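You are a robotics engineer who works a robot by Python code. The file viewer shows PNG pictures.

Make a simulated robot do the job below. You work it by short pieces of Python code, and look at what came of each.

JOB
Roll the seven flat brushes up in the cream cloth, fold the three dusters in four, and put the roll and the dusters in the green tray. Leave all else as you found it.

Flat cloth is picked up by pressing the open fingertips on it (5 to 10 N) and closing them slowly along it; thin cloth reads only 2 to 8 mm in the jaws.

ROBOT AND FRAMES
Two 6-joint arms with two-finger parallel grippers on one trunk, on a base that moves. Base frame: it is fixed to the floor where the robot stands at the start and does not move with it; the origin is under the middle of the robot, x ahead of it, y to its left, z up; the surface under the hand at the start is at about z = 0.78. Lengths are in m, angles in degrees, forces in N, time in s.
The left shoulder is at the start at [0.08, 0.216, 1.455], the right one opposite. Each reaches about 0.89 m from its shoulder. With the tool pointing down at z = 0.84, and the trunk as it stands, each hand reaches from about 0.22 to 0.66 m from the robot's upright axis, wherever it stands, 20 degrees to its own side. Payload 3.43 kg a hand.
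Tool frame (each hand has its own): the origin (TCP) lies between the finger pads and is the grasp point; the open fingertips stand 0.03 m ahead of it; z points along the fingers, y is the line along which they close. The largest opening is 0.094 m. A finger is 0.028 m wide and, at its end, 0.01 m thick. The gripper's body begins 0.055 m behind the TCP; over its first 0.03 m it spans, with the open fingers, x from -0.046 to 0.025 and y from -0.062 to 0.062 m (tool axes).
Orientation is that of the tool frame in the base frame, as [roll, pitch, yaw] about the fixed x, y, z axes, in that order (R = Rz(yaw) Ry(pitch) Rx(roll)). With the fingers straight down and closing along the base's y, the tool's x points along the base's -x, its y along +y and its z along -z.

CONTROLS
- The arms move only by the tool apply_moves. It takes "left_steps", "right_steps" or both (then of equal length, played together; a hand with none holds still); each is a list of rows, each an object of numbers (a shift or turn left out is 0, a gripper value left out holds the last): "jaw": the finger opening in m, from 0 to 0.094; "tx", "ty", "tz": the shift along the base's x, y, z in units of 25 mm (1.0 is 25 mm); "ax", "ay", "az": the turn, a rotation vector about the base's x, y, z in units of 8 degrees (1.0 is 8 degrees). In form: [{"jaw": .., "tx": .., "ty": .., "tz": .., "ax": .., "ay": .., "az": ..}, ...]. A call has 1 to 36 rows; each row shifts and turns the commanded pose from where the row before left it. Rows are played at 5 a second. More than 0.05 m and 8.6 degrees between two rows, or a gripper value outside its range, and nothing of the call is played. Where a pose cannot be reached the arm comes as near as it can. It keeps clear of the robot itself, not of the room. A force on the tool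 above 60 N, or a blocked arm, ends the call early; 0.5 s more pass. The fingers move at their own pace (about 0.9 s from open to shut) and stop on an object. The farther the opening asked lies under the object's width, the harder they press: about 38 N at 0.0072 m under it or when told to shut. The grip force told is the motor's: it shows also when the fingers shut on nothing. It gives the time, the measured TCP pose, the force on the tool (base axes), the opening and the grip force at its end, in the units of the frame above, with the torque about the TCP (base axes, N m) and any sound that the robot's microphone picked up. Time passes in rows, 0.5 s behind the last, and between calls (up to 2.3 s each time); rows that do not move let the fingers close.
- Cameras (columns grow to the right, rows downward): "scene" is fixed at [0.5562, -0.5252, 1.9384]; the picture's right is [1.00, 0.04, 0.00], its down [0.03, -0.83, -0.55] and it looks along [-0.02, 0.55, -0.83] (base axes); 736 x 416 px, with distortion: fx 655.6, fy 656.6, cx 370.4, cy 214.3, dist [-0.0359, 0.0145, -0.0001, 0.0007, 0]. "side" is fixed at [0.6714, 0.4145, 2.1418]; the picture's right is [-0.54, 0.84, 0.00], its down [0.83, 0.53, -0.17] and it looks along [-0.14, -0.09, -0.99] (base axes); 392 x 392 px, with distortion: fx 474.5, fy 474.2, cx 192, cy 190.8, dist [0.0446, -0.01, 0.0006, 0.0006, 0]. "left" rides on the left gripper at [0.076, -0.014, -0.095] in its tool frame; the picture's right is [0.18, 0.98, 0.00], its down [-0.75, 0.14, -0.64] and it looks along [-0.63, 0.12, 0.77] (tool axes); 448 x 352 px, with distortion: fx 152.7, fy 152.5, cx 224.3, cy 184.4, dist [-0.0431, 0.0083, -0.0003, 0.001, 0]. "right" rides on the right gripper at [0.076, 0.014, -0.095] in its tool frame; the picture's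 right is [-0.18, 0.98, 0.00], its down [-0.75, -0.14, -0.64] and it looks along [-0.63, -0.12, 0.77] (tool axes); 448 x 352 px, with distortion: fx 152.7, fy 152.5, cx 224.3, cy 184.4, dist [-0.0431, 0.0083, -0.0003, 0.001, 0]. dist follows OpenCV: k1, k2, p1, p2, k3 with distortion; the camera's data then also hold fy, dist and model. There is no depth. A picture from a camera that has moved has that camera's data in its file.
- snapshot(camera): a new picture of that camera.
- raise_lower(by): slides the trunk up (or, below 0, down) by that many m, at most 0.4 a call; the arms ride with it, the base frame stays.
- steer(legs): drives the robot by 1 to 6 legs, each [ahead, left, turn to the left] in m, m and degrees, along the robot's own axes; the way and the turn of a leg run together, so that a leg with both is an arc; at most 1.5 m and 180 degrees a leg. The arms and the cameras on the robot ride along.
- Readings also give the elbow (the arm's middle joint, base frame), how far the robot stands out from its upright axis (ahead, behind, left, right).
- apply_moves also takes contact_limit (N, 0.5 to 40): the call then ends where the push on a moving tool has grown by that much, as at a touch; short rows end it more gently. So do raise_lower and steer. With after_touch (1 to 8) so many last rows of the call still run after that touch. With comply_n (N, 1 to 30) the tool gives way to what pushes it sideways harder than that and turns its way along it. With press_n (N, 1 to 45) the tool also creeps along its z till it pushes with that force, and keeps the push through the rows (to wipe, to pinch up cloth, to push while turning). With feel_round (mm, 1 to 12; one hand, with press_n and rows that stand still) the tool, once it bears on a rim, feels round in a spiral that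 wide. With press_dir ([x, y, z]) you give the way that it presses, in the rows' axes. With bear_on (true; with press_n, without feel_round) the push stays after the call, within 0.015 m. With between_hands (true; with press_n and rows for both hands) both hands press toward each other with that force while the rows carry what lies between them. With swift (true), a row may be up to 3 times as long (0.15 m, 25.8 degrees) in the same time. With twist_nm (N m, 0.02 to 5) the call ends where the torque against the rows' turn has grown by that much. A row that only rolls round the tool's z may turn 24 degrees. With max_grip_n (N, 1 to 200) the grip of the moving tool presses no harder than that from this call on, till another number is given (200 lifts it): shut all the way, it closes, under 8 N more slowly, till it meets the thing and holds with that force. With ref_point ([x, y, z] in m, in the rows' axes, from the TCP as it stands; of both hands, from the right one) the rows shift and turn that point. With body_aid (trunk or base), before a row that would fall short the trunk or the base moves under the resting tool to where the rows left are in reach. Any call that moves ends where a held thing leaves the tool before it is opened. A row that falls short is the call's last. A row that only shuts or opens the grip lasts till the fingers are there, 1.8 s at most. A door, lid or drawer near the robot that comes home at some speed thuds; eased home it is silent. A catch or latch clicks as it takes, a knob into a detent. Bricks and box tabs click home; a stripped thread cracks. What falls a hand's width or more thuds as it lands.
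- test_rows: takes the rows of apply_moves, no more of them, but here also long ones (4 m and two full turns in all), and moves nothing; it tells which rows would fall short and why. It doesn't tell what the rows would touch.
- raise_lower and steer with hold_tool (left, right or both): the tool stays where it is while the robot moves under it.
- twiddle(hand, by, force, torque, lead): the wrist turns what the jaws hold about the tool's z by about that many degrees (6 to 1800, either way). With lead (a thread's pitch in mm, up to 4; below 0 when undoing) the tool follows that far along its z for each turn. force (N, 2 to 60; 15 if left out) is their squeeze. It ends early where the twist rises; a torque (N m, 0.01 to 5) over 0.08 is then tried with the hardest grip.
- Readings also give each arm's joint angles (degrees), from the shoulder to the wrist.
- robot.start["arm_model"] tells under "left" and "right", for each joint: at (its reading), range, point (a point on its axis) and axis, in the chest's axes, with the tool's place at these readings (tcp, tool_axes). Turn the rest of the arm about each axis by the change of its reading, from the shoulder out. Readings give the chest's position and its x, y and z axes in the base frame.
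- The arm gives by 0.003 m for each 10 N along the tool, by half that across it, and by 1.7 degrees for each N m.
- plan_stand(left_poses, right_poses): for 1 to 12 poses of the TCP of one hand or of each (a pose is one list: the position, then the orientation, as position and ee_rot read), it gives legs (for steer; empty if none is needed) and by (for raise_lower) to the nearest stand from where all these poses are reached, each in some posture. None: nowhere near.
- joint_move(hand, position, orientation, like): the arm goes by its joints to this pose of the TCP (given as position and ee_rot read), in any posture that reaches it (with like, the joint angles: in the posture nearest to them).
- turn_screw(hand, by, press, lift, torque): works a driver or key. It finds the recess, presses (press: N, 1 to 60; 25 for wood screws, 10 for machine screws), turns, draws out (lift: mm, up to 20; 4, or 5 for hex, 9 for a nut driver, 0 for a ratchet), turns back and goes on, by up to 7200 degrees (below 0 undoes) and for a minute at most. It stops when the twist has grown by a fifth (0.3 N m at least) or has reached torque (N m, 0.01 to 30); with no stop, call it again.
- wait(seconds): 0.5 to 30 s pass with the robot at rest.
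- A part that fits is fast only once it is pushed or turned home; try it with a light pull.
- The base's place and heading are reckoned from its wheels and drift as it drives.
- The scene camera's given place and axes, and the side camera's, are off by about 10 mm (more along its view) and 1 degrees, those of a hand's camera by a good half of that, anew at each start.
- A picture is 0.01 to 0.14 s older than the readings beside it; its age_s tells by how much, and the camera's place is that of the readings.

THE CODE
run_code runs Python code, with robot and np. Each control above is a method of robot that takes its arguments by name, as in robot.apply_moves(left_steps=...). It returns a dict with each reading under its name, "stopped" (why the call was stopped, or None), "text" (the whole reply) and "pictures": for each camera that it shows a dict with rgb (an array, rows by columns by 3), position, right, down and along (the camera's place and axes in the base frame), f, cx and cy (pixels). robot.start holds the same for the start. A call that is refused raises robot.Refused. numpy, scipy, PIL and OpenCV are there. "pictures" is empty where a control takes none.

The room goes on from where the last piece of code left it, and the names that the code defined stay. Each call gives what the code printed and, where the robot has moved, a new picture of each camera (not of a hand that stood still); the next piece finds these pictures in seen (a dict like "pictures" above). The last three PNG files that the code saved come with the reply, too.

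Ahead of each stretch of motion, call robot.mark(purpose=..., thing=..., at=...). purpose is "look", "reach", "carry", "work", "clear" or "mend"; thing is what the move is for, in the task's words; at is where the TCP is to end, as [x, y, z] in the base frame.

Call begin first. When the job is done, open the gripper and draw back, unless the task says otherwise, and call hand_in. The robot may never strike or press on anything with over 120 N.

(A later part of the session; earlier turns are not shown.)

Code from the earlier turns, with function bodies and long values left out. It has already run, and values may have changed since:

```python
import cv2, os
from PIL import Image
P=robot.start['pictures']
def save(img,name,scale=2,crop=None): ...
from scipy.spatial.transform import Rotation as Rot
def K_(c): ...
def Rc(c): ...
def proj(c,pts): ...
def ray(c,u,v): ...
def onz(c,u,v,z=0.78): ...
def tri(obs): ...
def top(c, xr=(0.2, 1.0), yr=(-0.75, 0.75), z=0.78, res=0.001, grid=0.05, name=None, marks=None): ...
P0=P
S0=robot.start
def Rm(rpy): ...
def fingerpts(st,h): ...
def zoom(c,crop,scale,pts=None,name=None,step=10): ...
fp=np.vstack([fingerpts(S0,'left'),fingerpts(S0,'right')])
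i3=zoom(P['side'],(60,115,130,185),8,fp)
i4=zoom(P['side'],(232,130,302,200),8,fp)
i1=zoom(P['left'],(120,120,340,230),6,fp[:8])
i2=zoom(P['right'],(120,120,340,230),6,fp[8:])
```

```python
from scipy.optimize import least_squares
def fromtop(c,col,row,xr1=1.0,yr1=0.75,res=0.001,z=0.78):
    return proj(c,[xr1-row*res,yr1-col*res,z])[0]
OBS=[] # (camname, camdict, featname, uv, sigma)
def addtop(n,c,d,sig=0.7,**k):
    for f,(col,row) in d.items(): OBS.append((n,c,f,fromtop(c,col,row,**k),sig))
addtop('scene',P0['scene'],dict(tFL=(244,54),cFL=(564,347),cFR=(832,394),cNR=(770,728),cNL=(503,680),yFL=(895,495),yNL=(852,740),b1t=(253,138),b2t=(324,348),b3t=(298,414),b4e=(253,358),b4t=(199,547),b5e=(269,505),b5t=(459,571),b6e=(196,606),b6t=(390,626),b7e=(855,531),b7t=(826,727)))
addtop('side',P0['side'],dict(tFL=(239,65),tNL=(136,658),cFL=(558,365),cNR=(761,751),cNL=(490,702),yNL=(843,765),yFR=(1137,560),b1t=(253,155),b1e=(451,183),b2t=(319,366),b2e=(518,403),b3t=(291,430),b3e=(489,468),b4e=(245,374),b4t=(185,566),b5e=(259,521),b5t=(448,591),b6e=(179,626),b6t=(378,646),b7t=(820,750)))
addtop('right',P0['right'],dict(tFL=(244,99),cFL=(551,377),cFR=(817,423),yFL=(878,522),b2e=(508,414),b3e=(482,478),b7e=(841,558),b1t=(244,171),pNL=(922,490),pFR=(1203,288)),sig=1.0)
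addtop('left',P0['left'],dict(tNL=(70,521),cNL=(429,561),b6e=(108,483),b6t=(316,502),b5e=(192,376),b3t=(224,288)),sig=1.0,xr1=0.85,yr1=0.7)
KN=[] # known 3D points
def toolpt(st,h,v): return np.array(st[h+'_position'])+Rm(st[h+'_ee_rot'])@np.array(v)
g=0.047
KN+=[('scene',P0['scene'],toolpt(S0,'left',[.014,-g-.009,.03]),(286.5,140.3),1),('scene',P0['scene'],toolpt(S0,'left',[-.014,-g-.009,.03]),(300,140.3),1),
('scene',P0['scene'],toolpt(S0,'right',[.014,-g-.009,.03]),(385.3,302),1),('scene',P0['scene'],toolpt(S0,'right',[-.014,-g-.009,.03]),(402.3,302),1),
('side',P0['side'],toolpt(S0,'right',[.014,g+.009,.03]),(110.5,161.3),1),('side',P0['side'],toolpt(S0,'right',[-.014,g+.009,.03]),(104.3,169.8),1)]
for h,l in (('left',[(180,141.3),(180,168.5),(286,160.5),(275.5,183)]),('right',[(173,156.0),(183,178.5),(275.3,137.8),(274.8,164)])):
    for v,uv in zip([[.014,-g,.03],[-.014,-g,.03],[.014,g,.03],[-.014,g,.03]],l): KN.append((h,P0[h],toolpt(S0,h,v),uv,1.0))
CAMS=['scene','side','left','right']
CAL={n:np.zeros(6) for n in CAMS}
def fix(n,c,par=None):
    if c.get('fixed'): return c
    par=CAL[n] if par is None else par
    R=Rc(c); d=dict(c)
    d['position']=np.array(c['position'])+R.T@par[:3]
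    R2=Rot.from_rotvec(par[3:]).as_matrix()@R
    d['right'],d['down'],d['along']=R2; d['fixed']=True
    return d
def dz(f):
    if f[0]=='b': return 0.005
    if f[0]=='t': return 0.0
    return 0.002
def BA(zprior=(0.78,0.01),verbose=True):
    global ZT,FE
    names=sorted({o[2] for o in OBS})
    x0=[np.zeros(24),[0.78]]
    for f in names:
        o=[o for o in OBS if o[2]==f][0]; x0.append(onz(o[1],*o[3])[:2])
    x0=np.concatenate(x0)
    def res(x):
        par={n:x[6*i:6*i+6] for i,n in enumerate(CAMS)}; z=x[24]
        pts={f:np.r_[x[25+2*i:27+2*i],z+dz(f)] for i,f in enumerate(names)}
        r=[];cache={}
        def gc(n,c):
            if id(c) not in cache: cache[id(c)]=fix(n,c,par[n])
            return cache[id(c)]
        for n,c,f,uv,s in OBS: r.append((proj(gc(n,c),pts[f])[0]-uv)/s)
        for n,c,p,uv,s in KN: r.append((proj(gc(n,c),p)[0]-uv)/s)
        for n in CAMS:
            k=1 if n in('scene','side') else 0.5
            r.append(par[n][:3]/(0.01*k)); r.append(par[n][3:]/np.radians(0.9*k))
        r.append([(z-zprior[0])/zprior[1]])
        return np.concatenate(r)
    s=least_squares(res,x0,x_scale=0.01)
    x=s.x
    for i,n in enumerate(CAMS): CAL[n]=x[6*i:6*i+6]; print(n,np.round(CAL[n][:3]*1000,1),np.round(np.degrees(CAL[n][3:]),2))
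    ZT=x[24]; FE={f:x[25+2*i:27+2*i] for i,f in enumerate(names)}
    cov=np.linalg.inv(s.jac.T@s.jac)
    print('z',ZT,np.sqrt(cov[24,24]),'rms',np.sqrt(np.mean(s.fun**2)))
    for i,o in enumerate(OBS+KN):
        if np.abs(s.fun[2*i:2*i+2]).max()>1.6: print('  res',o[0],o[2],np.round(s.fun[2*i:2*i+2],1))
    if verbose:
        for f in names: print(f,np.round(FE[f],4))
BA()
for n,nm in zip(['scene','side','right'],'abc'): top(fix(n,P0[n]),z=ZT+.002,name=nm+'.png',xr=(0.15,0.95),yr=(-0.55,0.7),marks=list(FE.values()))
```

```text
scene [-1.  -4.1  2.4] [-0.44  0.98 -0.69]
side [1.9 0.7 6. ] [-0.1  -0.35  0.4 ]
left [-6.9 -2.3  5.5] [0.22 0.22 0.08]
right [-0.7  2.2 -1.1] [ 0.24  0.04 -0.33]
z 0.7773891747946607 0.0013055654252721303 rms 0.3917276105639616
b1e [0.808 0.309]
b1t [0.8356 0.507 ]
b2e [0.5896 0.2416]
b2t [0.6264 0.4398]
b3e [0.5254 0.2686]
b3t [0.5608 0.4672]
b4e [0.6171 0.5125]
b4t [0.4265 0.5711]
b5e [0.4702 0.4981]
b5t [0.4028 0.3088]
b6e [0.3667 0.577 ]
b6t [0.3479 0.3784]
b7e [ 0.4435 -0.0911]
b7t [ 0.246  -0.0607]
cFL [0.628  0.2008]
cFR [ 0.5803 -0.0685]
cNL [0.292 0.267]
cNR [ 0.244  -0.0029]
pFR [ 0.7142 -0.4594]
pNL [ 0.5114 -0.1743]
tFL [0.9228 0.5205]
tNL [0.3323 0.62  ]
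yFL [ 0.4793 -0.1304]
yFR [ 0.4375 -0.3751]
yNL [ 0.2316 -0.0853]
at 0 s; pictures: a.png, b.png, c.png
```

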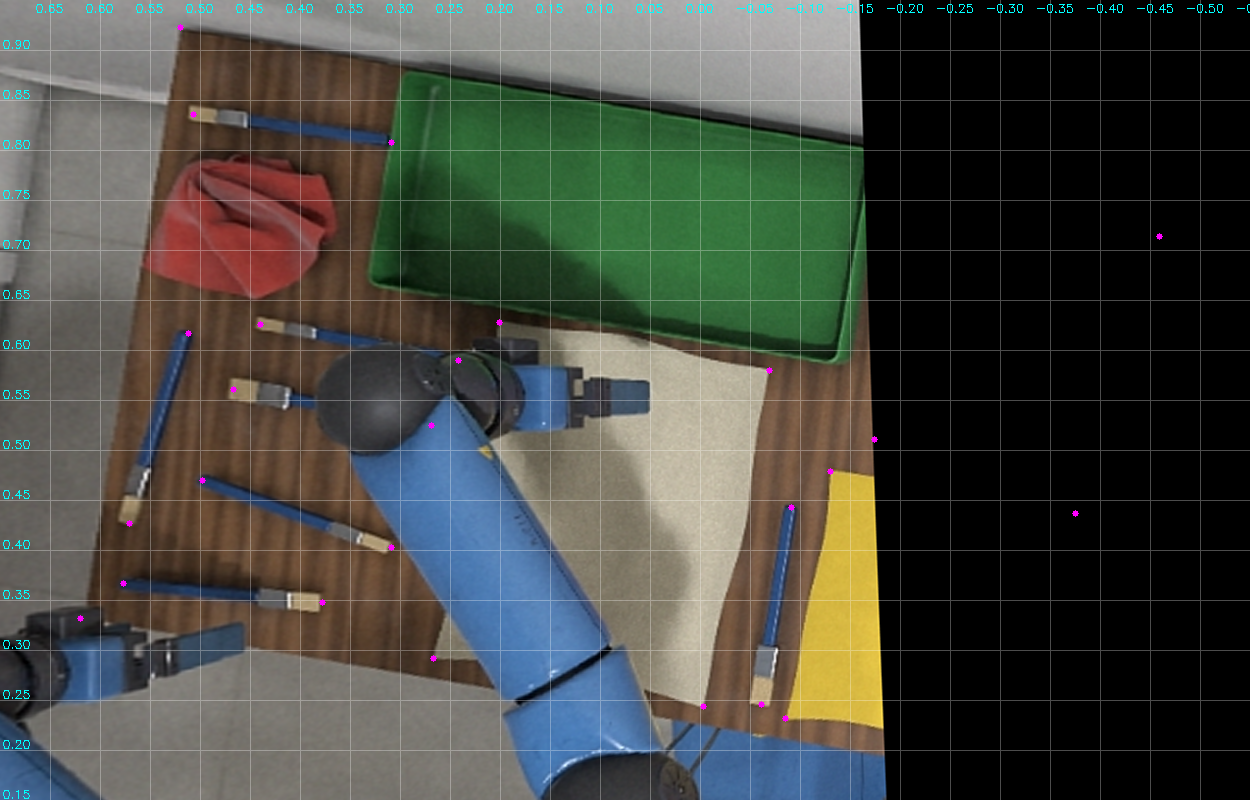

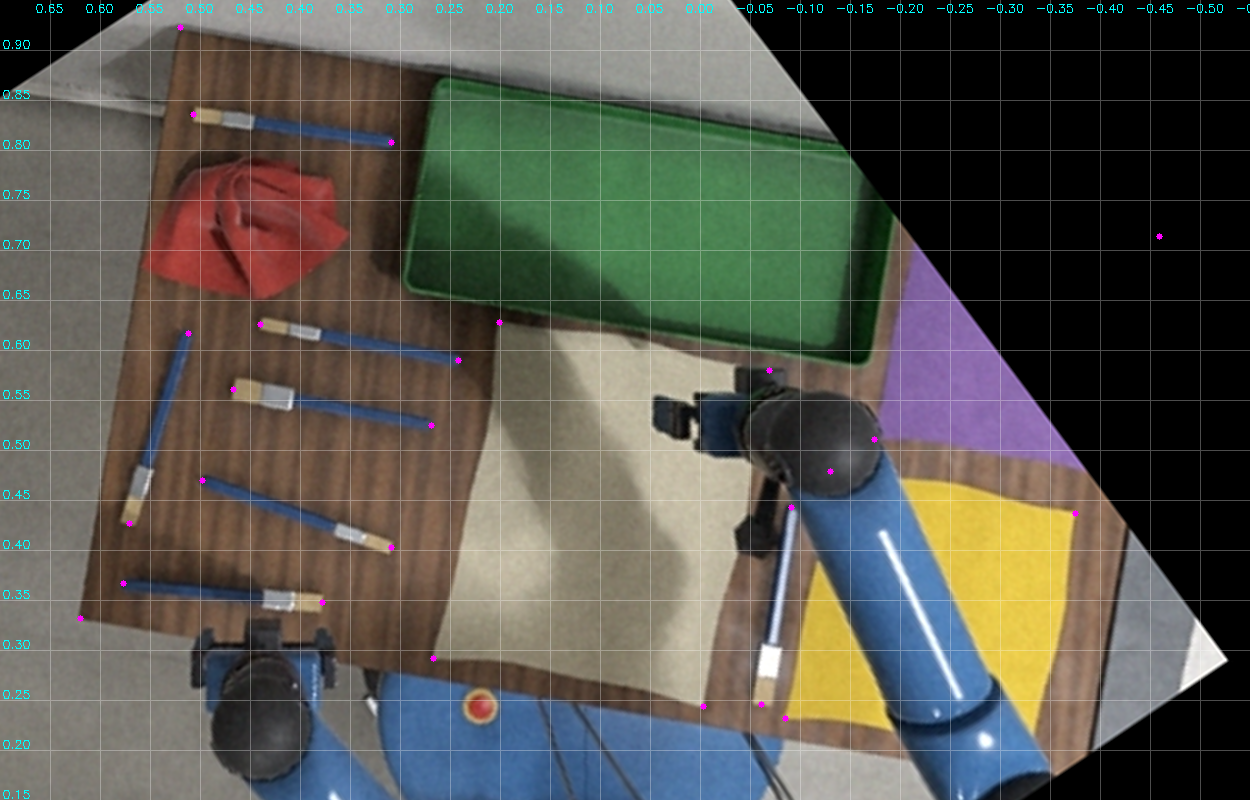

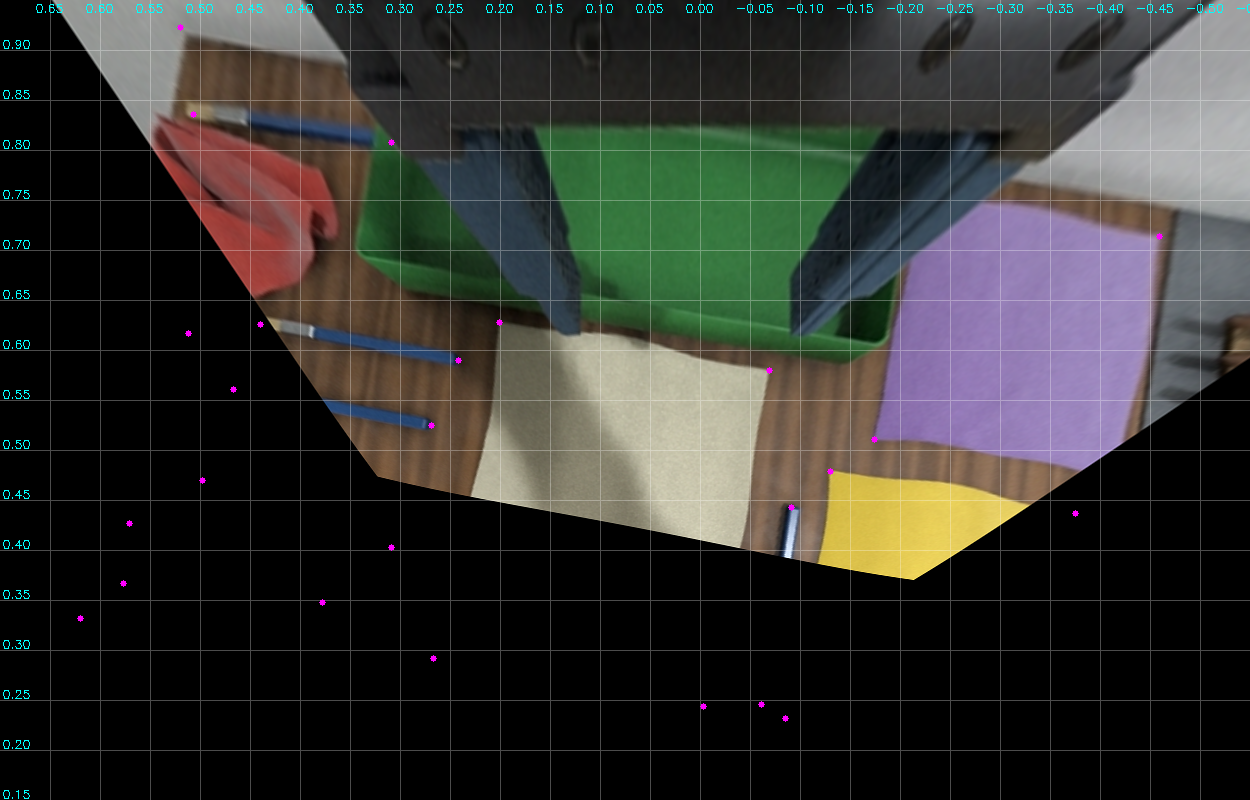

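```python
AM=robot.start['arm_model']
TH=np.radians(-10.0); U=np.array([np.cos(TH),np.sin(TH),0]); V=np.array([-np.sin(TH),np.cos(TH),0]); Z=np.array([0,0,1.])
def T(u,v,z): return u*U+v*V+z*Z
def uv_(p): p=np.r_[p[0],p[1],0]; return np.array([p@U,p@V])
def fk(h,q,full=False):
    m=AM[h]; R=np.eye(3); t=np.zeros(3); pts=[]
    for i in range(7):
        p=np.array(m['point'][i]); pts.append(R@p+t)
        a=np.array(m['axis'][i])
        if np.linalg.norm(a)<.5: continue
        Ri=Rot.from_rotvec(a/np.linalg.norm(a)*np.radians(q[i]-m['at'][i])).as_matrix()
        t=R@(p-Ri@p)+t; R=R@Ri
    pos=R@np.array(m['tcp'])+t; Rt=R@np.array(m['tool_axes']).T
    return (pos,Rt,pts) if full else (pos,Rt)
IDX=[0,1,3,4,5,6]
def ik(h,p,R,chest,head,q0=None):
    Rb=Rot.from_euler('z',head,degrees=True).as_matrix()
    pc=Rb.T@(np.array(p)-np.array(chest)); Rc_=Rb.T@R
    rg=np.array(AM[h]['range'])[IDX]
    def f(x):
        q=np.zeros(7);q[IDX]=x;a,b=fk(h,q)
        return np.r_[(a-pc)*1000,np.degrees(Rot.from_matrix(b@Rc_.T).as_rotvec())*3]
    if q0 is None:
        sg=1 if h=='left' else -1
        j1=sg*np.degrees(np.arctan2(pc[1]-sg*.216,pc[0]-.08)); yaw=np.degrees(np.arctan2(Rc_[1,0],Rc_[0,0]))
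        j7=(sg*(yaw-180)-j1+180)%360-180
        q0=np.array([j1,20,0,70,0,-85,j7])
    x0=np.clip(np.array(q0)[IDX],rg[:,0]+.1,rg[:,1]-.1)
    s=least_squares(f,x0,bounds=(rg[:,0],rg[:,1]),max_nfev=60)
    q=np.zeros(7);q[IDX]=s.x
    return np.round(q,0),round(float(np.linalg.norm(s.fun)),1)
def down(yaw): return Rm([180,0,yaw])
for f in FE: print(f,np.round(uv_(FE[f]),3),end='; ')
print()
b1=(FE['b1e']+FE['b1t'])/2
print(robot.plan_stand(left_poses=[[b1[0],b1[1],0.808,180,0,-98],[.385,.11,.82,180,0,-100]]))
for (u0,v0,dz_,hd) in [(0,0,0,0),(0.04,0.25,-.2,-10),(0.04,0.25,-.25,-10),(0.03,0.22,-.15,-25),(0.05,0.22,-.15,-25)]:
    ch=T(u0,v0,1.455+dz_); print(u0,v0,dz_,hd)
    for p in ([b1[0],b1[1],.808],[b1[0],b1[1],.90],T(.36,.175,.82),T(.36,.175,.9)): print('   ',ik('left',p,down(-100),ch,hd))
i1=zoom(P0['scene'],(0,60,290,416),3,step=20);i2=zoom(P0['side'],(110,0,288,178),6,step=20)
Image.fromarray(np.hstack([i1,i2])).save('a.png')
```

```text
b1e [0.742 0.445]; b1t [0.735 0.644]; b2e [0.539 0.34 ]; b2t [0.541 0.542]; b3e [0.471 0.356]; b3t [0.471 0.557]; b4e [0.519 0.612]; b4t [0.321 0.636]; b5e [0.377 0.572]; b5t [0.343 0.374]; b6e [0.261 0.632]; b6t [0.277 0.433]; b7e [ 0.453 -0.013]; b7t [ 0.253 -0.017]; cFL [0.584 0.307]; cFR [0.583 0.033]; cNL [0.241 0.314]; cNR [0.241 0.04 ]; pFR [ 0.783 -0.328]; pNL [ 0.534 -0.083]; tFL [0.818 0.673]; tNL [0.22  0.668]; yFL [ 0.495 -0.045]; yFR [ 0.496 -0.293]; yNL [ 0.243 -0.044]; 
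{'stopped': None, 'text': 'legs: [[0.075, 0.3, 0.0], [0.0, 0.0, -60.0]]\nby: -0.1', 'legs': [[0.075, 0.3, 0.0], [0.0, 0.0, -60.0]], 'by': -0.1, 'pictures': {}}
0 0 0 0
    (array([ 15.,  50.,   0.,  12.,  -0., -36.,  65.]), 156.8)
    (array([ 15.,  56.,   0.,  12.,  -0., -45.,  65.]), 116.9)
    (array([-19.,  -4.,   0.,  89.,   0., -85.,  99.]), 0.0)
    (array([-19.,  -5.,   0., 104.,   0., -99.,  99.]), 0.0)
0.04 0.25 -0.2 -10
    (array([  7.,  52.,   0.,  36.,   0., -88.,  83.]), 0.0)
    (array([   7.,   52.,    0.,   53.,    0., -105.,   83.]), 0.0)
    (array([ -50.,    5.,    0.,  114.,    0., -115.,  140.]), 13.2)
    (array([ -50.,    4.,    0.,  126.,    0., -115.,  140.]), 52.2)
0.04 0.25 -0.25 -10
    (array([  7.,  51.,   0.,  47.,   0., -98.,  83.]), 0.0)
    (array([   7.,   54.,    0.,   58.,    0., -112.,   83.]), 0.0)
    (array([ -50.,    4.,    0.,  122.,    0., -115.,  140.]), 37.8)
    (array([ -50.,    4.,    0.,  133.,    0., -115.,  140.]), 75.8)
0.03 0.22 -0.15 -25
    (array([ 28.,  44.,   0.,  43.,  -0., -87.,  77.]), 0.0)
    (array([  28.,   43.,    0.,   61.,   -0., -104.,   77.]), 0.0)
    (array([ -35.,   -6.,    0.,  118.,    0., -112.,  140.]), 0.0)
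    (array([ -35.,   -8.,    0.,  132.,    0., -115.,  140.]), 30.6)
0.05 0.22 -0.15 -25
    (array([ 29.,  38.,   0.,  53.,  -0., -91.,  76.]), 0.0)
    (array([  29.,   39.,    0.,   68.,   -0., -107.,   76.]), 0.0)
    (array([ -38.,   -8.,    0.,  120.,    0., -112.,  143.]), 0.0)
    (array([ -38.,  -10.,    0.,  134.,    0., -115.,  143.]), 30.3)
at 0 s; pictures: scene, side, a.png
```

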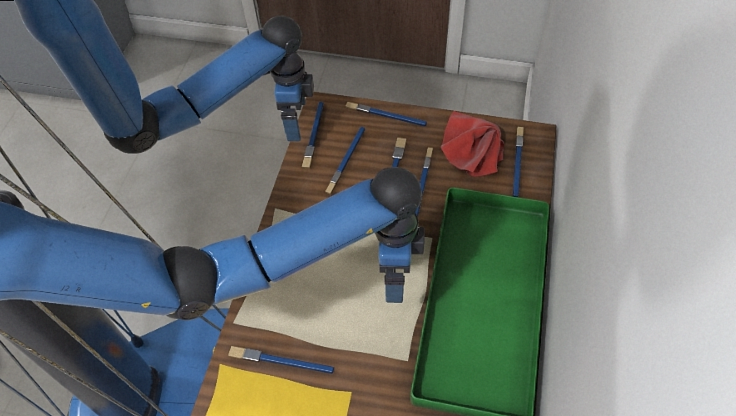

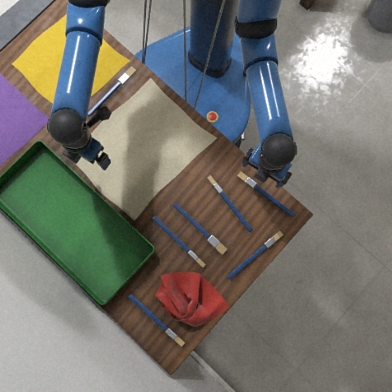

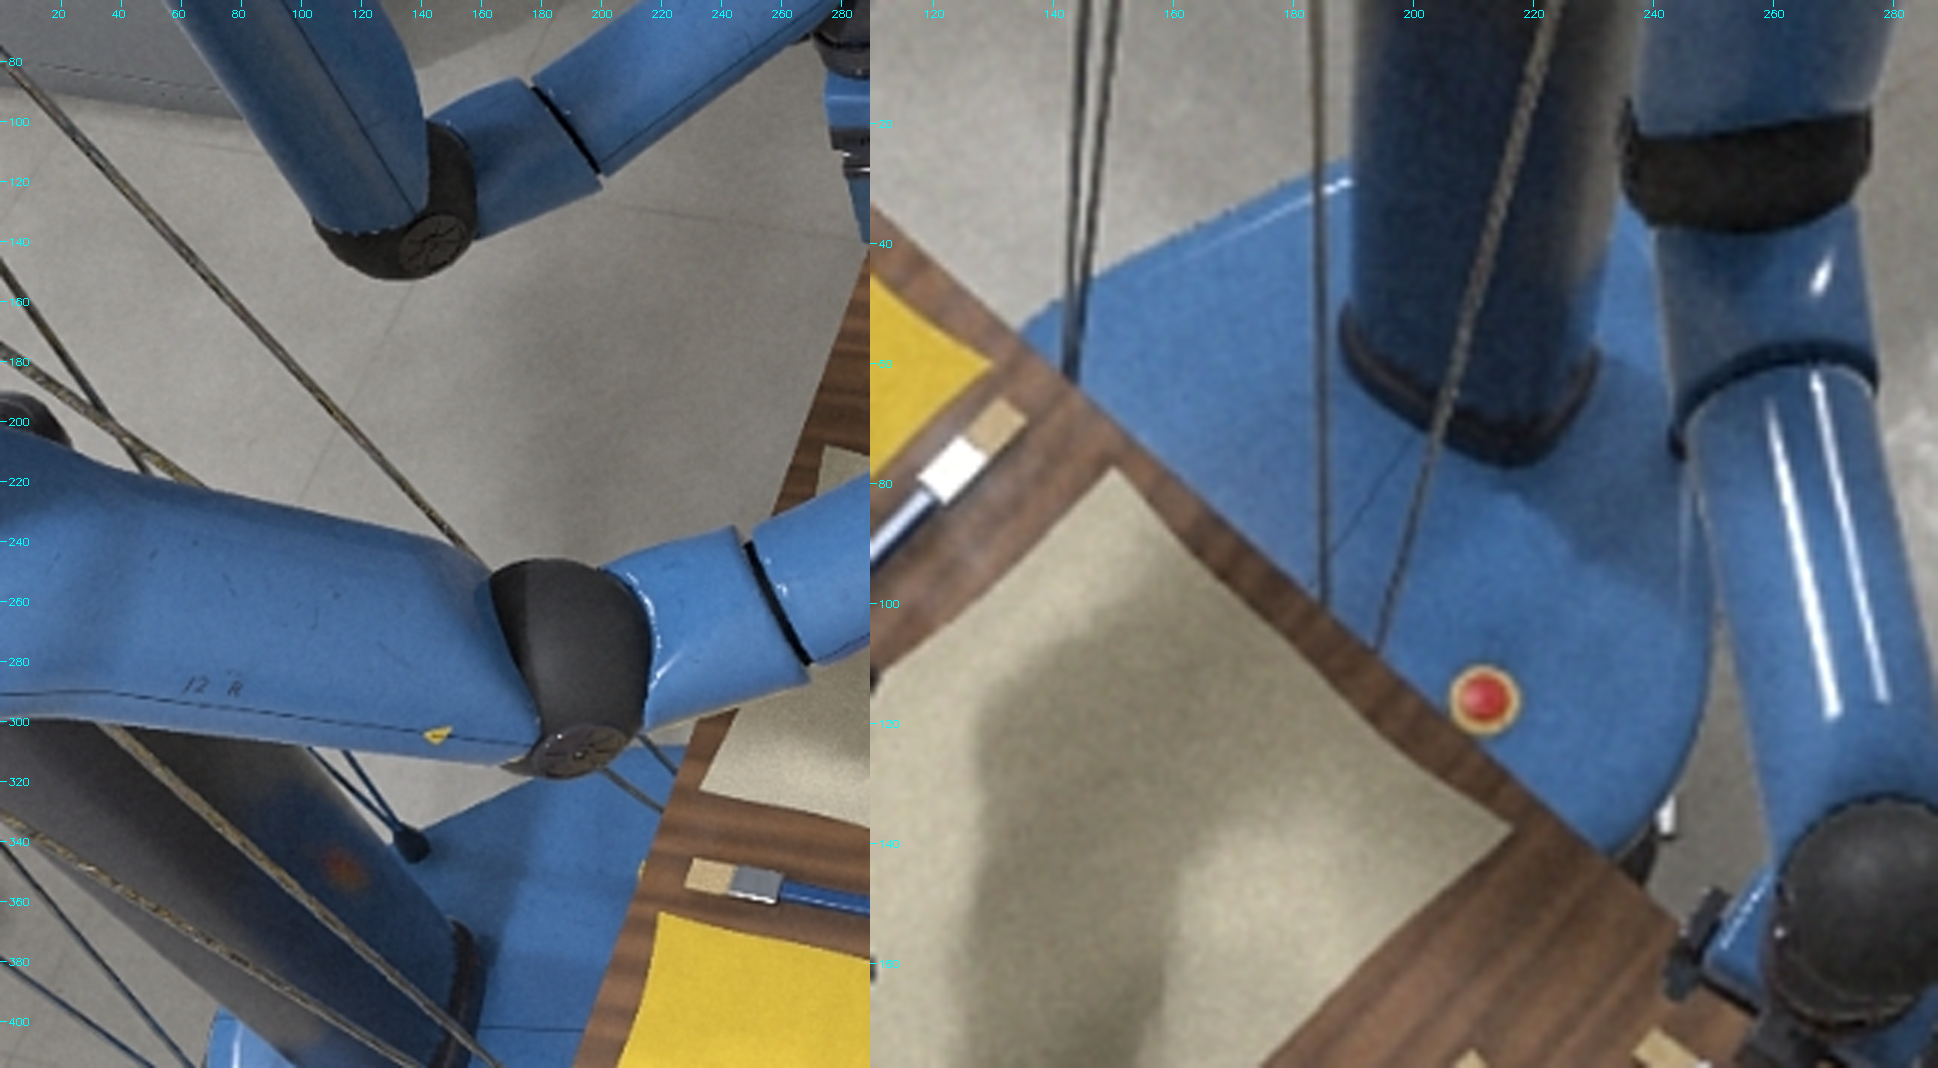

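```python
cs=fix('scene',P0['scene']);cd=fix('side',P0['side'])
def plane(c,a,b):
    n=np.cross(ray(c,*a),ray(c,*b));n/=np.linalg.norm(n);return n,n@c['position']
sc={'A':((0,75),(157,243)),'B':((0,146),(49,215)),'C':((0,173),(68,222)),'D':((35,302),(165,415)),'E':((0,329),(135,415))}
sd={'1':((224,0),(194,108)),'2':((184,0),(185,100)),'3':((150,0),(143.5,62)),'4':((145,0),(142.5,62))}
for a in sc:
    for b in sd:
        n1,d1=plane(cs,*sc[a]);n2,d2=plane(cd,*sd[b])
        print(a,b,[np.round(np.linalg.solve(np.array([n1,n2,Z]),[d1,d2,z])[:2],3).tolist() for z in (0.25,0.78,1.3)])
print(tri([(cs,214,350),(cd,212.5,116.5)]))
# tray corners
print(tri([(cs,*fromtop(cs,372,281,.95,.7,z=ZT+.002)),(cd,*fromtop(cd,406,287,.95,.7,z=ZT+.002))]))
print(tri([(cs,*fromtop(cs,404,73,.95,.7,z=ZT+.002)),(cd,*fromtop(cd,439,81,.95,.7,z=ZT+.002))]))
print(tri([(cs,*fromtop(cs,835,360,.95,.7,z=ZT+.002)),(cd,*fromtop(cd,867,362,.95,.7,z=ZT+.002))]))
```

```text
A 1 [[0.233, 0.11], [0.115, 0.116], [-0.001, 0.123]]
A 2 [[0.23, 0.112], [0.164, 0.07], [0.099, 0.029]]
A 3 [[0.389, -0.036], [0.261, -0.021], [0.136, -0.005]]
A 4 [[0.373, -0.022], [0.261, -0.02], [0.151, -0.019]]
B 1 [[-0.017, 0.027], [-0.038, 0.066], [-0.059, 0.104]]
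B 2 [[0.03, -0.022], [0.038, -0.014], [0.046, -0.006]]
B 3 [[0.161, -0.159], [0.118, -0.098], [0.076, -0.038]]
B 4 [[0.158, -0.156], [0.125, -0.105], [0.093, -0.055]]
C 1 [[0.226, 0.108], [0.044, 0.093], [-0.134, 0.079]]
C 2 [[0.224, 0.109], [0.123, 0.043], [0.023, -0.022]]
C 3 [[0.422, -0.018], [0.24, -0.032], [0.061, -0.046]]
C 4 [[0.401, -0.005], [0.241, -0.033], [0.084, -0.061]]
D 1 [[-0.089, 0.004], [-0.159, 0.026], [-0.228, 0.048]]
D 2 [[-0.011, -0.049], [-0.032, -0.061], [-0.053, -0.073]]
D 3 [[0.154, -0.163], [0.064, -0.127], [-0.024, -0.092]]
D 4 [[0.151, -0.16], [0.076, -0.135], [0.003, -0.111]]
E 1 [[-0.152, -0.017], [-0.262, -0.008], [-0.369, 0.001]]
E 2 [[-0.044, -0.072], [-0.085, -0.097], [-0.126, -0.122]]
E 3 [[0.146, -0.167], [0.021, -0.15], [-0.101, -0.134]]
E 4 [[0.142, -0.166], [0.038, -0.159], [-0.064, -0.153]]
(array([0.07160366, 0.14726344, 0.25659749]), [array([2.7, 0.5]), array([ 1. , -1.5])])
(array([0.66405883, 0.29763248, 0.82095781]), [array([-0.4, -0. ]), array([-0.2,  0.2])])
(array([0.86386652, 0.26571977, 0.82239495]), [array([-0.6, -0. ]), array([-0.3,  0.3])])
(array([ 0.58961198, -0.14898156,  0.8209732 ]), [array([0.5, 0.1]), array([ 0.2, -0.2])])
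at 0 s; pictures: none, as the robot has not moved
```

```python
cl=fix('left',P0['left'])
i1=top(cd,xr=(-0.5,0.5),yr=(-0.6,0.8),z=0.25,res=0.002,grid=0.1);i2=top(cs,xr=(-0.5,0.5),yr=(-0.6,0.8),z=0.25,res=0.002,grid=0.1)
i3=top(cl,xr=(-0.5,0.5),yr=(-0.6,0.8),z=0.25,res=0.002,grid=0.1);i4=top(cl,xr=(-0.5,0.5),yr=(-0.6,0.8),z=0.0,res=0.002,grid=0.1)
Image.fromarray(np.vstack([np.hstack([i1,i2]),np.hstack([i3,i4])])).save('a.png')
save(P0['left']['rgb'],'b.png',3)
print(uv_(onz(cl,250,90,0)))
```

```text
[0.26379829 0.63241907]
at 0 s; pictures: a.png, b.png
```

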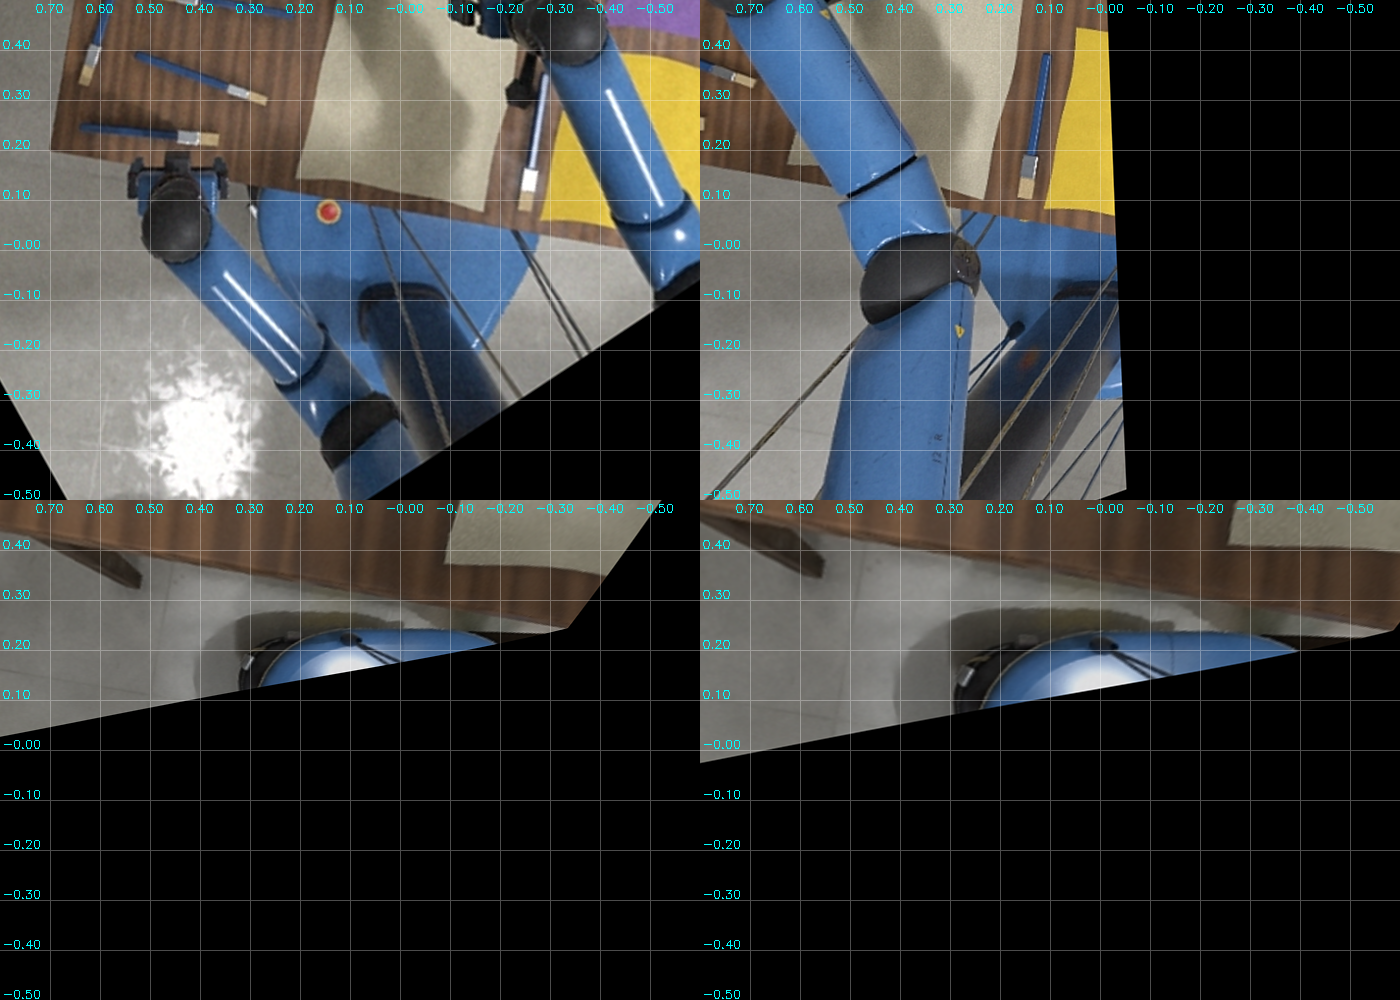

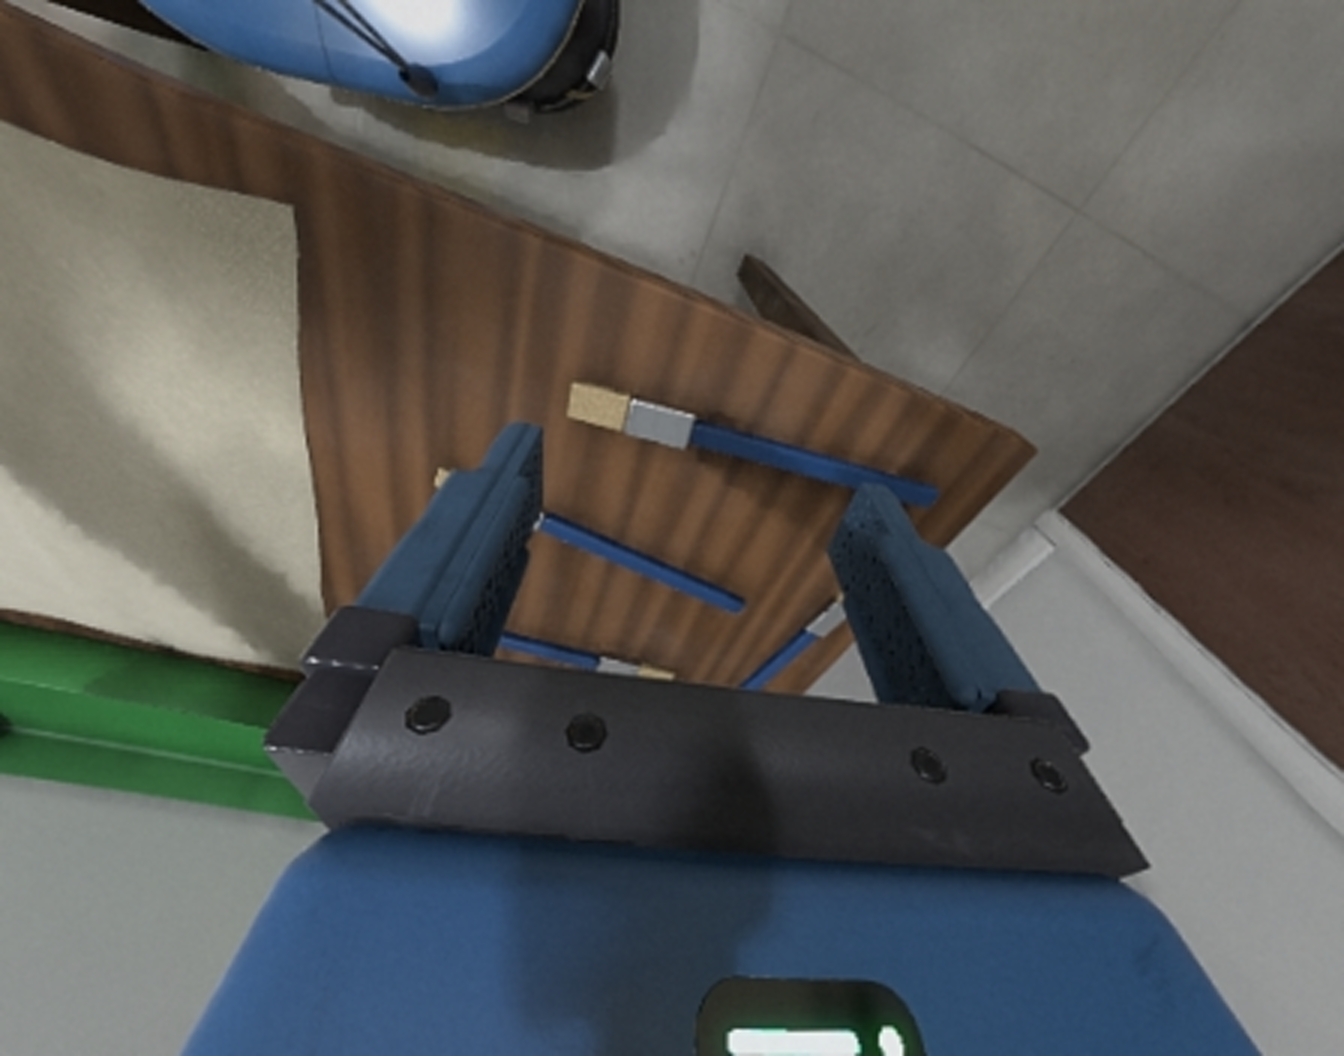

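```python
from scipy.interpolate import PchipInterpolator
ST=dict(robot.start)
OD=np.zeros(3)  # world = Rz(OD[2]) odo + OD[:2]
def Rz(a): return Rot.from_euler('z',a,degrees=True).as_matrix()
def o2w(p): return Rz(OD[2])@np.array(p,float)+np.r_[OD[:2],0]
def w2o(p): return Rz(OD[2]).T@(np.array(p,float)-np.r_[OD[:2],0])
def upd(r):
    for k,v in r.items():
        if k!='pictures': ST[k]=v
    return r
def cam(n,c):
    d=fix(n,c)
    if n in('left','right'):
        d=dict(d); d['position']=o2w(d['position'])
        for k in('right','down','along'): d[k]=Rz(OD[2])@d[k]
    return d
def tuv(p): return np.r_[uv_(p),p[2]]
def cur(h):
    # table-frame pose: u,v,z, yaw (tool x from +u), tilt about u, tilt about v, jaw
    p=tuv(o2w(ST[h+'_position'])); R=Rz(10)@Rz(OD[2])@Rm(ST[h+'_ee_rot'])
    z=R[:,2]; ax=np.cross(-Z,z); s=np.linalg.norm(ax); tv=ax/s*np.arctan2(s,-z[2]) if s>1e-9 else np.zeros(3)
    R0=Rot.from_rotvec(tv).as_matrix().T@R; yaw=np.degrees(np.arctan2(R0[1,0],R0[0,0]))
    q=ST[h+'_joint angles']; sg=1 if h=='left' else -1
    est=180+sg*(q[0]+q[6])+ST['robot x, y, heading'][2]+10
    yaw+=360*np.round((est-yaw)/360)
    return np.r_[p,yaw,np.degrees(tv[:2]),JAW[h]]
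JAW={'left':0.094,'right':0.094}
def poseo(w):
    R=Rz(-OD[2])@Rz(-10)@Rot.from_rotvec(np.radians([w[4],w[5],0])).as_matrix()@down(w[3])
    return w2o(T(*w[:3])),R
KEYS=['u','v','z','yaw','tu','tv','jaw']
def expand(h,wps):
    out=[cur(h)]
    for w in wps:
        n=out[-1].copy()
        for k,x in w.items():
            if k[0]=='d': n[KEYS.index(k[1:])]+=x
            else: n[KEYS.index(k)]=x
        out.append(n)
    return np.array(out)
def plan(L=None,R=None,vmax=0.04,wmax=8.0,ymax=8.0,nmin=1,ease=(1,1),hold=0):
    W={h:expand(h,w) for h,w in(('left',L),('right',R)) if w}
    def cost(A):
        d=np.diff(A,axis=0)
        return np.maximum(np.linalg.norm(d[:,:3],axis=1)/vmax,np.hypot(np.abs(d[:,3])/ymax,np.linalg.norm(d[:,4:6],axis=1)/wmax))
    seg=np.max([np.maximum(cost(A),np.abs(np.diff(A[:,6]))/0.03) for A in W.values()],axis=0); seg=np.maximum(seg,0.3)
    t=np.r_[0,np.cumsum(seg)]; tt=np.linspace(0,t[-1],600)
    D={h:(PchipInterpolator(t,A)(tt) if len(t)>2 else A[0]+np.outer(tt/t[-1],A[1]-A[0])) for h,A in W.items()}
    c=np.max([np.maximum(cost(A),np.abs(np.diff(A[:,6]))/0.03) for A in D.values()],axis=0)+1e-6
    s=np.r_[0,np.cumsum(c)]
    N=max(nmin,1)
    while True:
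        w=np.ones(N)
        if N>=3:
            if ease[0]: w[0]=0.5
            if ease[1]: w[-1]=0.35; w[-2]=0.75
        if w.sum()>=s[-1]-1e-3: break
        N+=1
    si=np.r_[0,np.cumsum(w)]/w.sum()*s[-1]
    out={};Q={}
    for h,A in D.items():
        Q[h]=np.array([np.interp(si,s,A[:,k]) for k in range(7)]).T
        out[h]=torows(Q[h])+[{'jaw':float(Q[h][-1,6])} for _ in range(hold)]
    return out,Q
def torows(Qh):
    rows=[];p0,R0=poseo(Qh[0])
    for w in Qh[1:]:
        p,R=poseo(w); d=(p-p0)/0.025; a=np.degrees(Rot.from_matrix(R@R0.T).as_rotvec())/8
        rows.append(dict(tx=float(d[0]),ty=float(d[1]),tz=float(d[2]),ax=float(a[0]),ay=float(a[1]),az=float(a[2]),jaw=float(np.clip(w[6],0,0.094))))
        p0,R0=p,R
    return rows
def show():
    for h in('left','right'):
        c=cur(h); print(h,'uvz',np.round(c[:3],4),'ori',np.round(c[3:6],1),'gap',ST[h+'_finger_gap'],'grip',ST[h+'_gripper_force'],'F',ST[h+'_contact_force'],'q',np.round(ST[h+'_joint angles']).astype(int).tolist())
    print('chest z',ST['chest position'][2],'t',ST['clock'],'stopped',ST.get('stopped'))
def play(rows,**k):
    r=upd(robot.apply_moves(**{h+'_steps':x for h,x in rows.items()},**k))
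    for h,x in rows.items():
        js=[a['jaw'] for a in x if 'jaw' in a]
        if js: JAW[h]=js[-1]
    extra=[l for l in r['text'].split('\n') if not any(l.startswith(p) for p in('left_','right_','clock','trunk tr','robot x','stands','chest'))]
    if extra: print('>>',' | '.join(extra))
    return r
def test(L=None,R=None,**k):
    rows,Q=plan(L,R,**k)
    print(len(list(rows.values())[0]),'rows:',robot.test_rows(**{h+'_steps':x for h,x in rows.items()})['text'])
def move(L=None,R=None,opt={},**k):
    rows,Q=plan(L,R,**k); return play(rows,**opt)
def mark(p,thing,u,v,z): robot.mark(purpose=p,thing=thing,at=[float(x) for x in w2o(T(u,v,z))])
def arc_to(u0,v0,head):
    x,y,hd=ST['robot x, y, heading']; d=Rz(-hd)@(w2o(T(u0,v0,0))-[x,y,0]); th=np.radians(head-OD[2]-hd)
    M=np.eye(2) if abs(th)<1e-4 else np.array([[np.sin(th),-(1-np.cos(th))],[1-np.cos(th),np.sin(th)]])/th
    a=np.linalg.solve(M,d[:2]); return [[float(a[0]),float(a[1]),float(np.degrees(th))]]
for dz_ in(-.09,-.10,-.11,-.12):
    print(dz_,ik('left',T(.739,.535,.808),down(-102),T(.05,.21,1.455+dz_),-20),ik('right',T(.35,-.015,.808),down(170),T(.05,.21,1.455+dz_),-20))
legs=arc_to(0.05,0.21,-20);print(legs)
mark('reach','far flat brush',.739,.535,.81)
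r=upd(robot.steer(legs=legs));print(r['text']);show()
```

```text
-0.09 (array([ 22.,  53.,   0.,  12.,  -0., -66.,  76.]), 0.4) (array([-10., -15.,   0., 113.,  -0., -98.,   0.]), 0.0)
-0.1 (array([ 22.,  48.,   0.,  26.,  -0., -73.,  76.]), 0.0) (array([ -10.,  -15.,    0.,  115.,   -0., -100.,    0.]), 0.0)
-0.11 (array([ 22.,  46.,   0.,  32.,  -0., -77.,  76.]), 0.0) (array([ -10.,  -15.,    0.,  117.,   -0., -102.,    0.]), 0.0)
-0.12 (array([ 22.,  44.,   0.,  36.,  -0., -80.,  76.]), 0.0) (array([ -10.,  -15.,    0.,  118.,   -0., -103.,    0.]), 0.0)
[[0.05047590848696096, 0.21039453768338834, -20.0]]
clock: 1.9
left_position: [0.5424, 0.4893, 0.9069]
left_ee_rot: [179.8, 0.1, 160.3]
left_contact_force: [-0.2, -0.6, 0.8]
left_moment: [0.09, -0.01, -0.15]
left_finger_gap: 0.0939
left_gripper_force: 0.2
left_joint angles: [40.8, -3.7, 0.0, 103.8, 0.0, -100.2, -40.7]
left_elbow: [0.246, 0.377, 1.091]
right_position: [0.6147, 0.0358, 0.9647]
right_ee_rot: [179.8, 0.0, 160.2]
right_contact_force: [0.9, -1.2, 0.5]
right_moment: [0.04, 0.16, -0.07]
right_finger_gap: 0.0939
right_gripper_force: 0.0
right_joint angles: [-27.5, 30.2, 0.0, 68.1, 0.0, -98.3, 27.5]
right_elbow: [0.299, -0.005, 1.16]
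trunk travel left (down, up): [-0.786, 0.054]
robot x, y, heading: [0.0846, 0.1966, -19.9]
stands out: [0.6, 0.38, 0.49, 0.33]
chest position: [0.0826, 0.1926, 1.4548]
chest axes: [[0.941, -0.3383, 0.0006], [0.3383, 0.941, 0.003], [-0.0016, -0.0026, 1.0]]
left uvz [0.4492 0.5761 0.9069] ori [ 1.703e+02  2.000e-01 -1.000e-01] gap 0.0939 grip 0.2 F [-0.2, -0.6, 0.8] q [41, -4, 0, 104, 0, -100, -41]
right uvz [0.5991 0.142  0.9647] ori [170.2   0.2  -0. ] gap 0.0939 grip 0.0 F [0.9, -1.2, 0.5] q [-28, 30, 0, 68, 0, -98, 28]
chest z 1.4548 t 1.9 stopped None
at 2 s; pictures: scene, right, left, side
```

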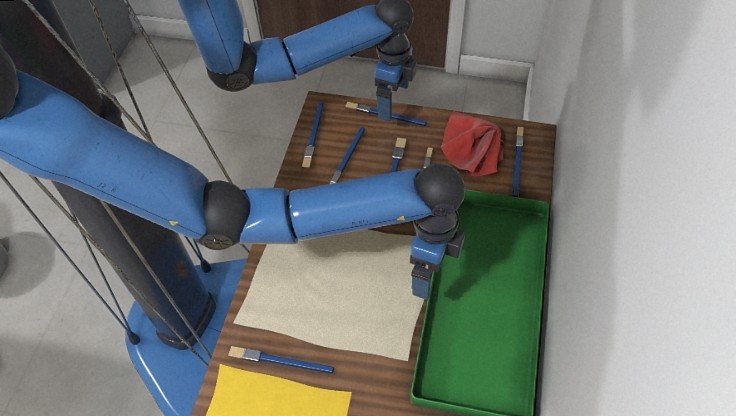

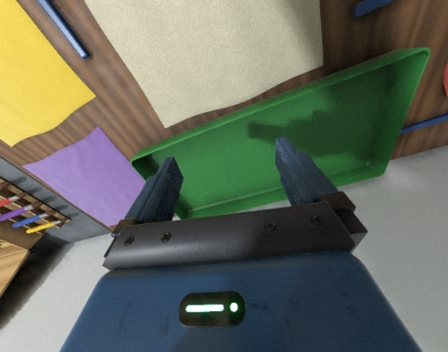

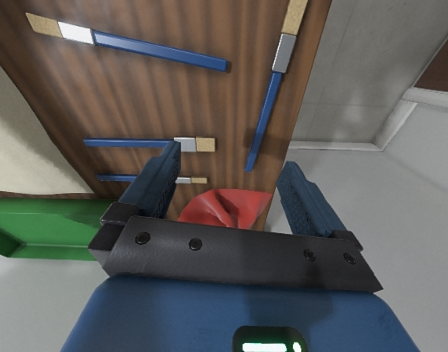

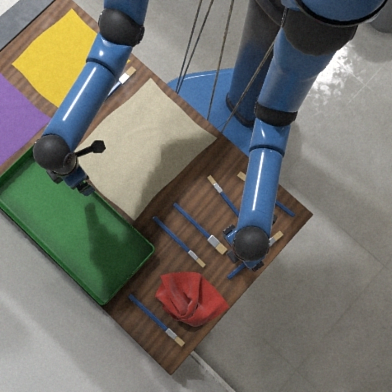

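```python
np.set_printoptions(suppress=True,linewidth=160)
def topt(c,ur=(0.18,0.85),vr=(-0.38,0.72),z=None,res=0.001,grid=0.05,name=None,marks=None):
    z=ZT+0.002 if z is None else z
    d=dict(c); Rr=Rz(10)
    for k in('position','right','down','along'): d[k]=Rr@np.array(c[k])
    return top(d,xr=ur,yr=vr,z=z,res=res,grid=grid,name=name,marks=marks)
def snap(n):
    r=robot.snapshot(camera=n); return cam(n,r['pictures'][n])
FU={f:uv_(p) for f,p in FE.items()}
P1=dict(seen)
topt(cam('left',seen['left']),ur=(0.25,0.75),vr=(0.2,0.72),res=0.0005,z=ZT+.005,name='a.png',marks=list(FU.values()))
topt(cam('right',seen['right']),ur=(0.35,0.85),vr=(-0.38,0.55),res=0.00075,name='b.png',marks=list(FU.values()))
topt(cam('side',seen['side']),name='c.png',marks=list(FU.values()));
```

```text
at 2 s; pictures: a.png, b.png, c.png
```

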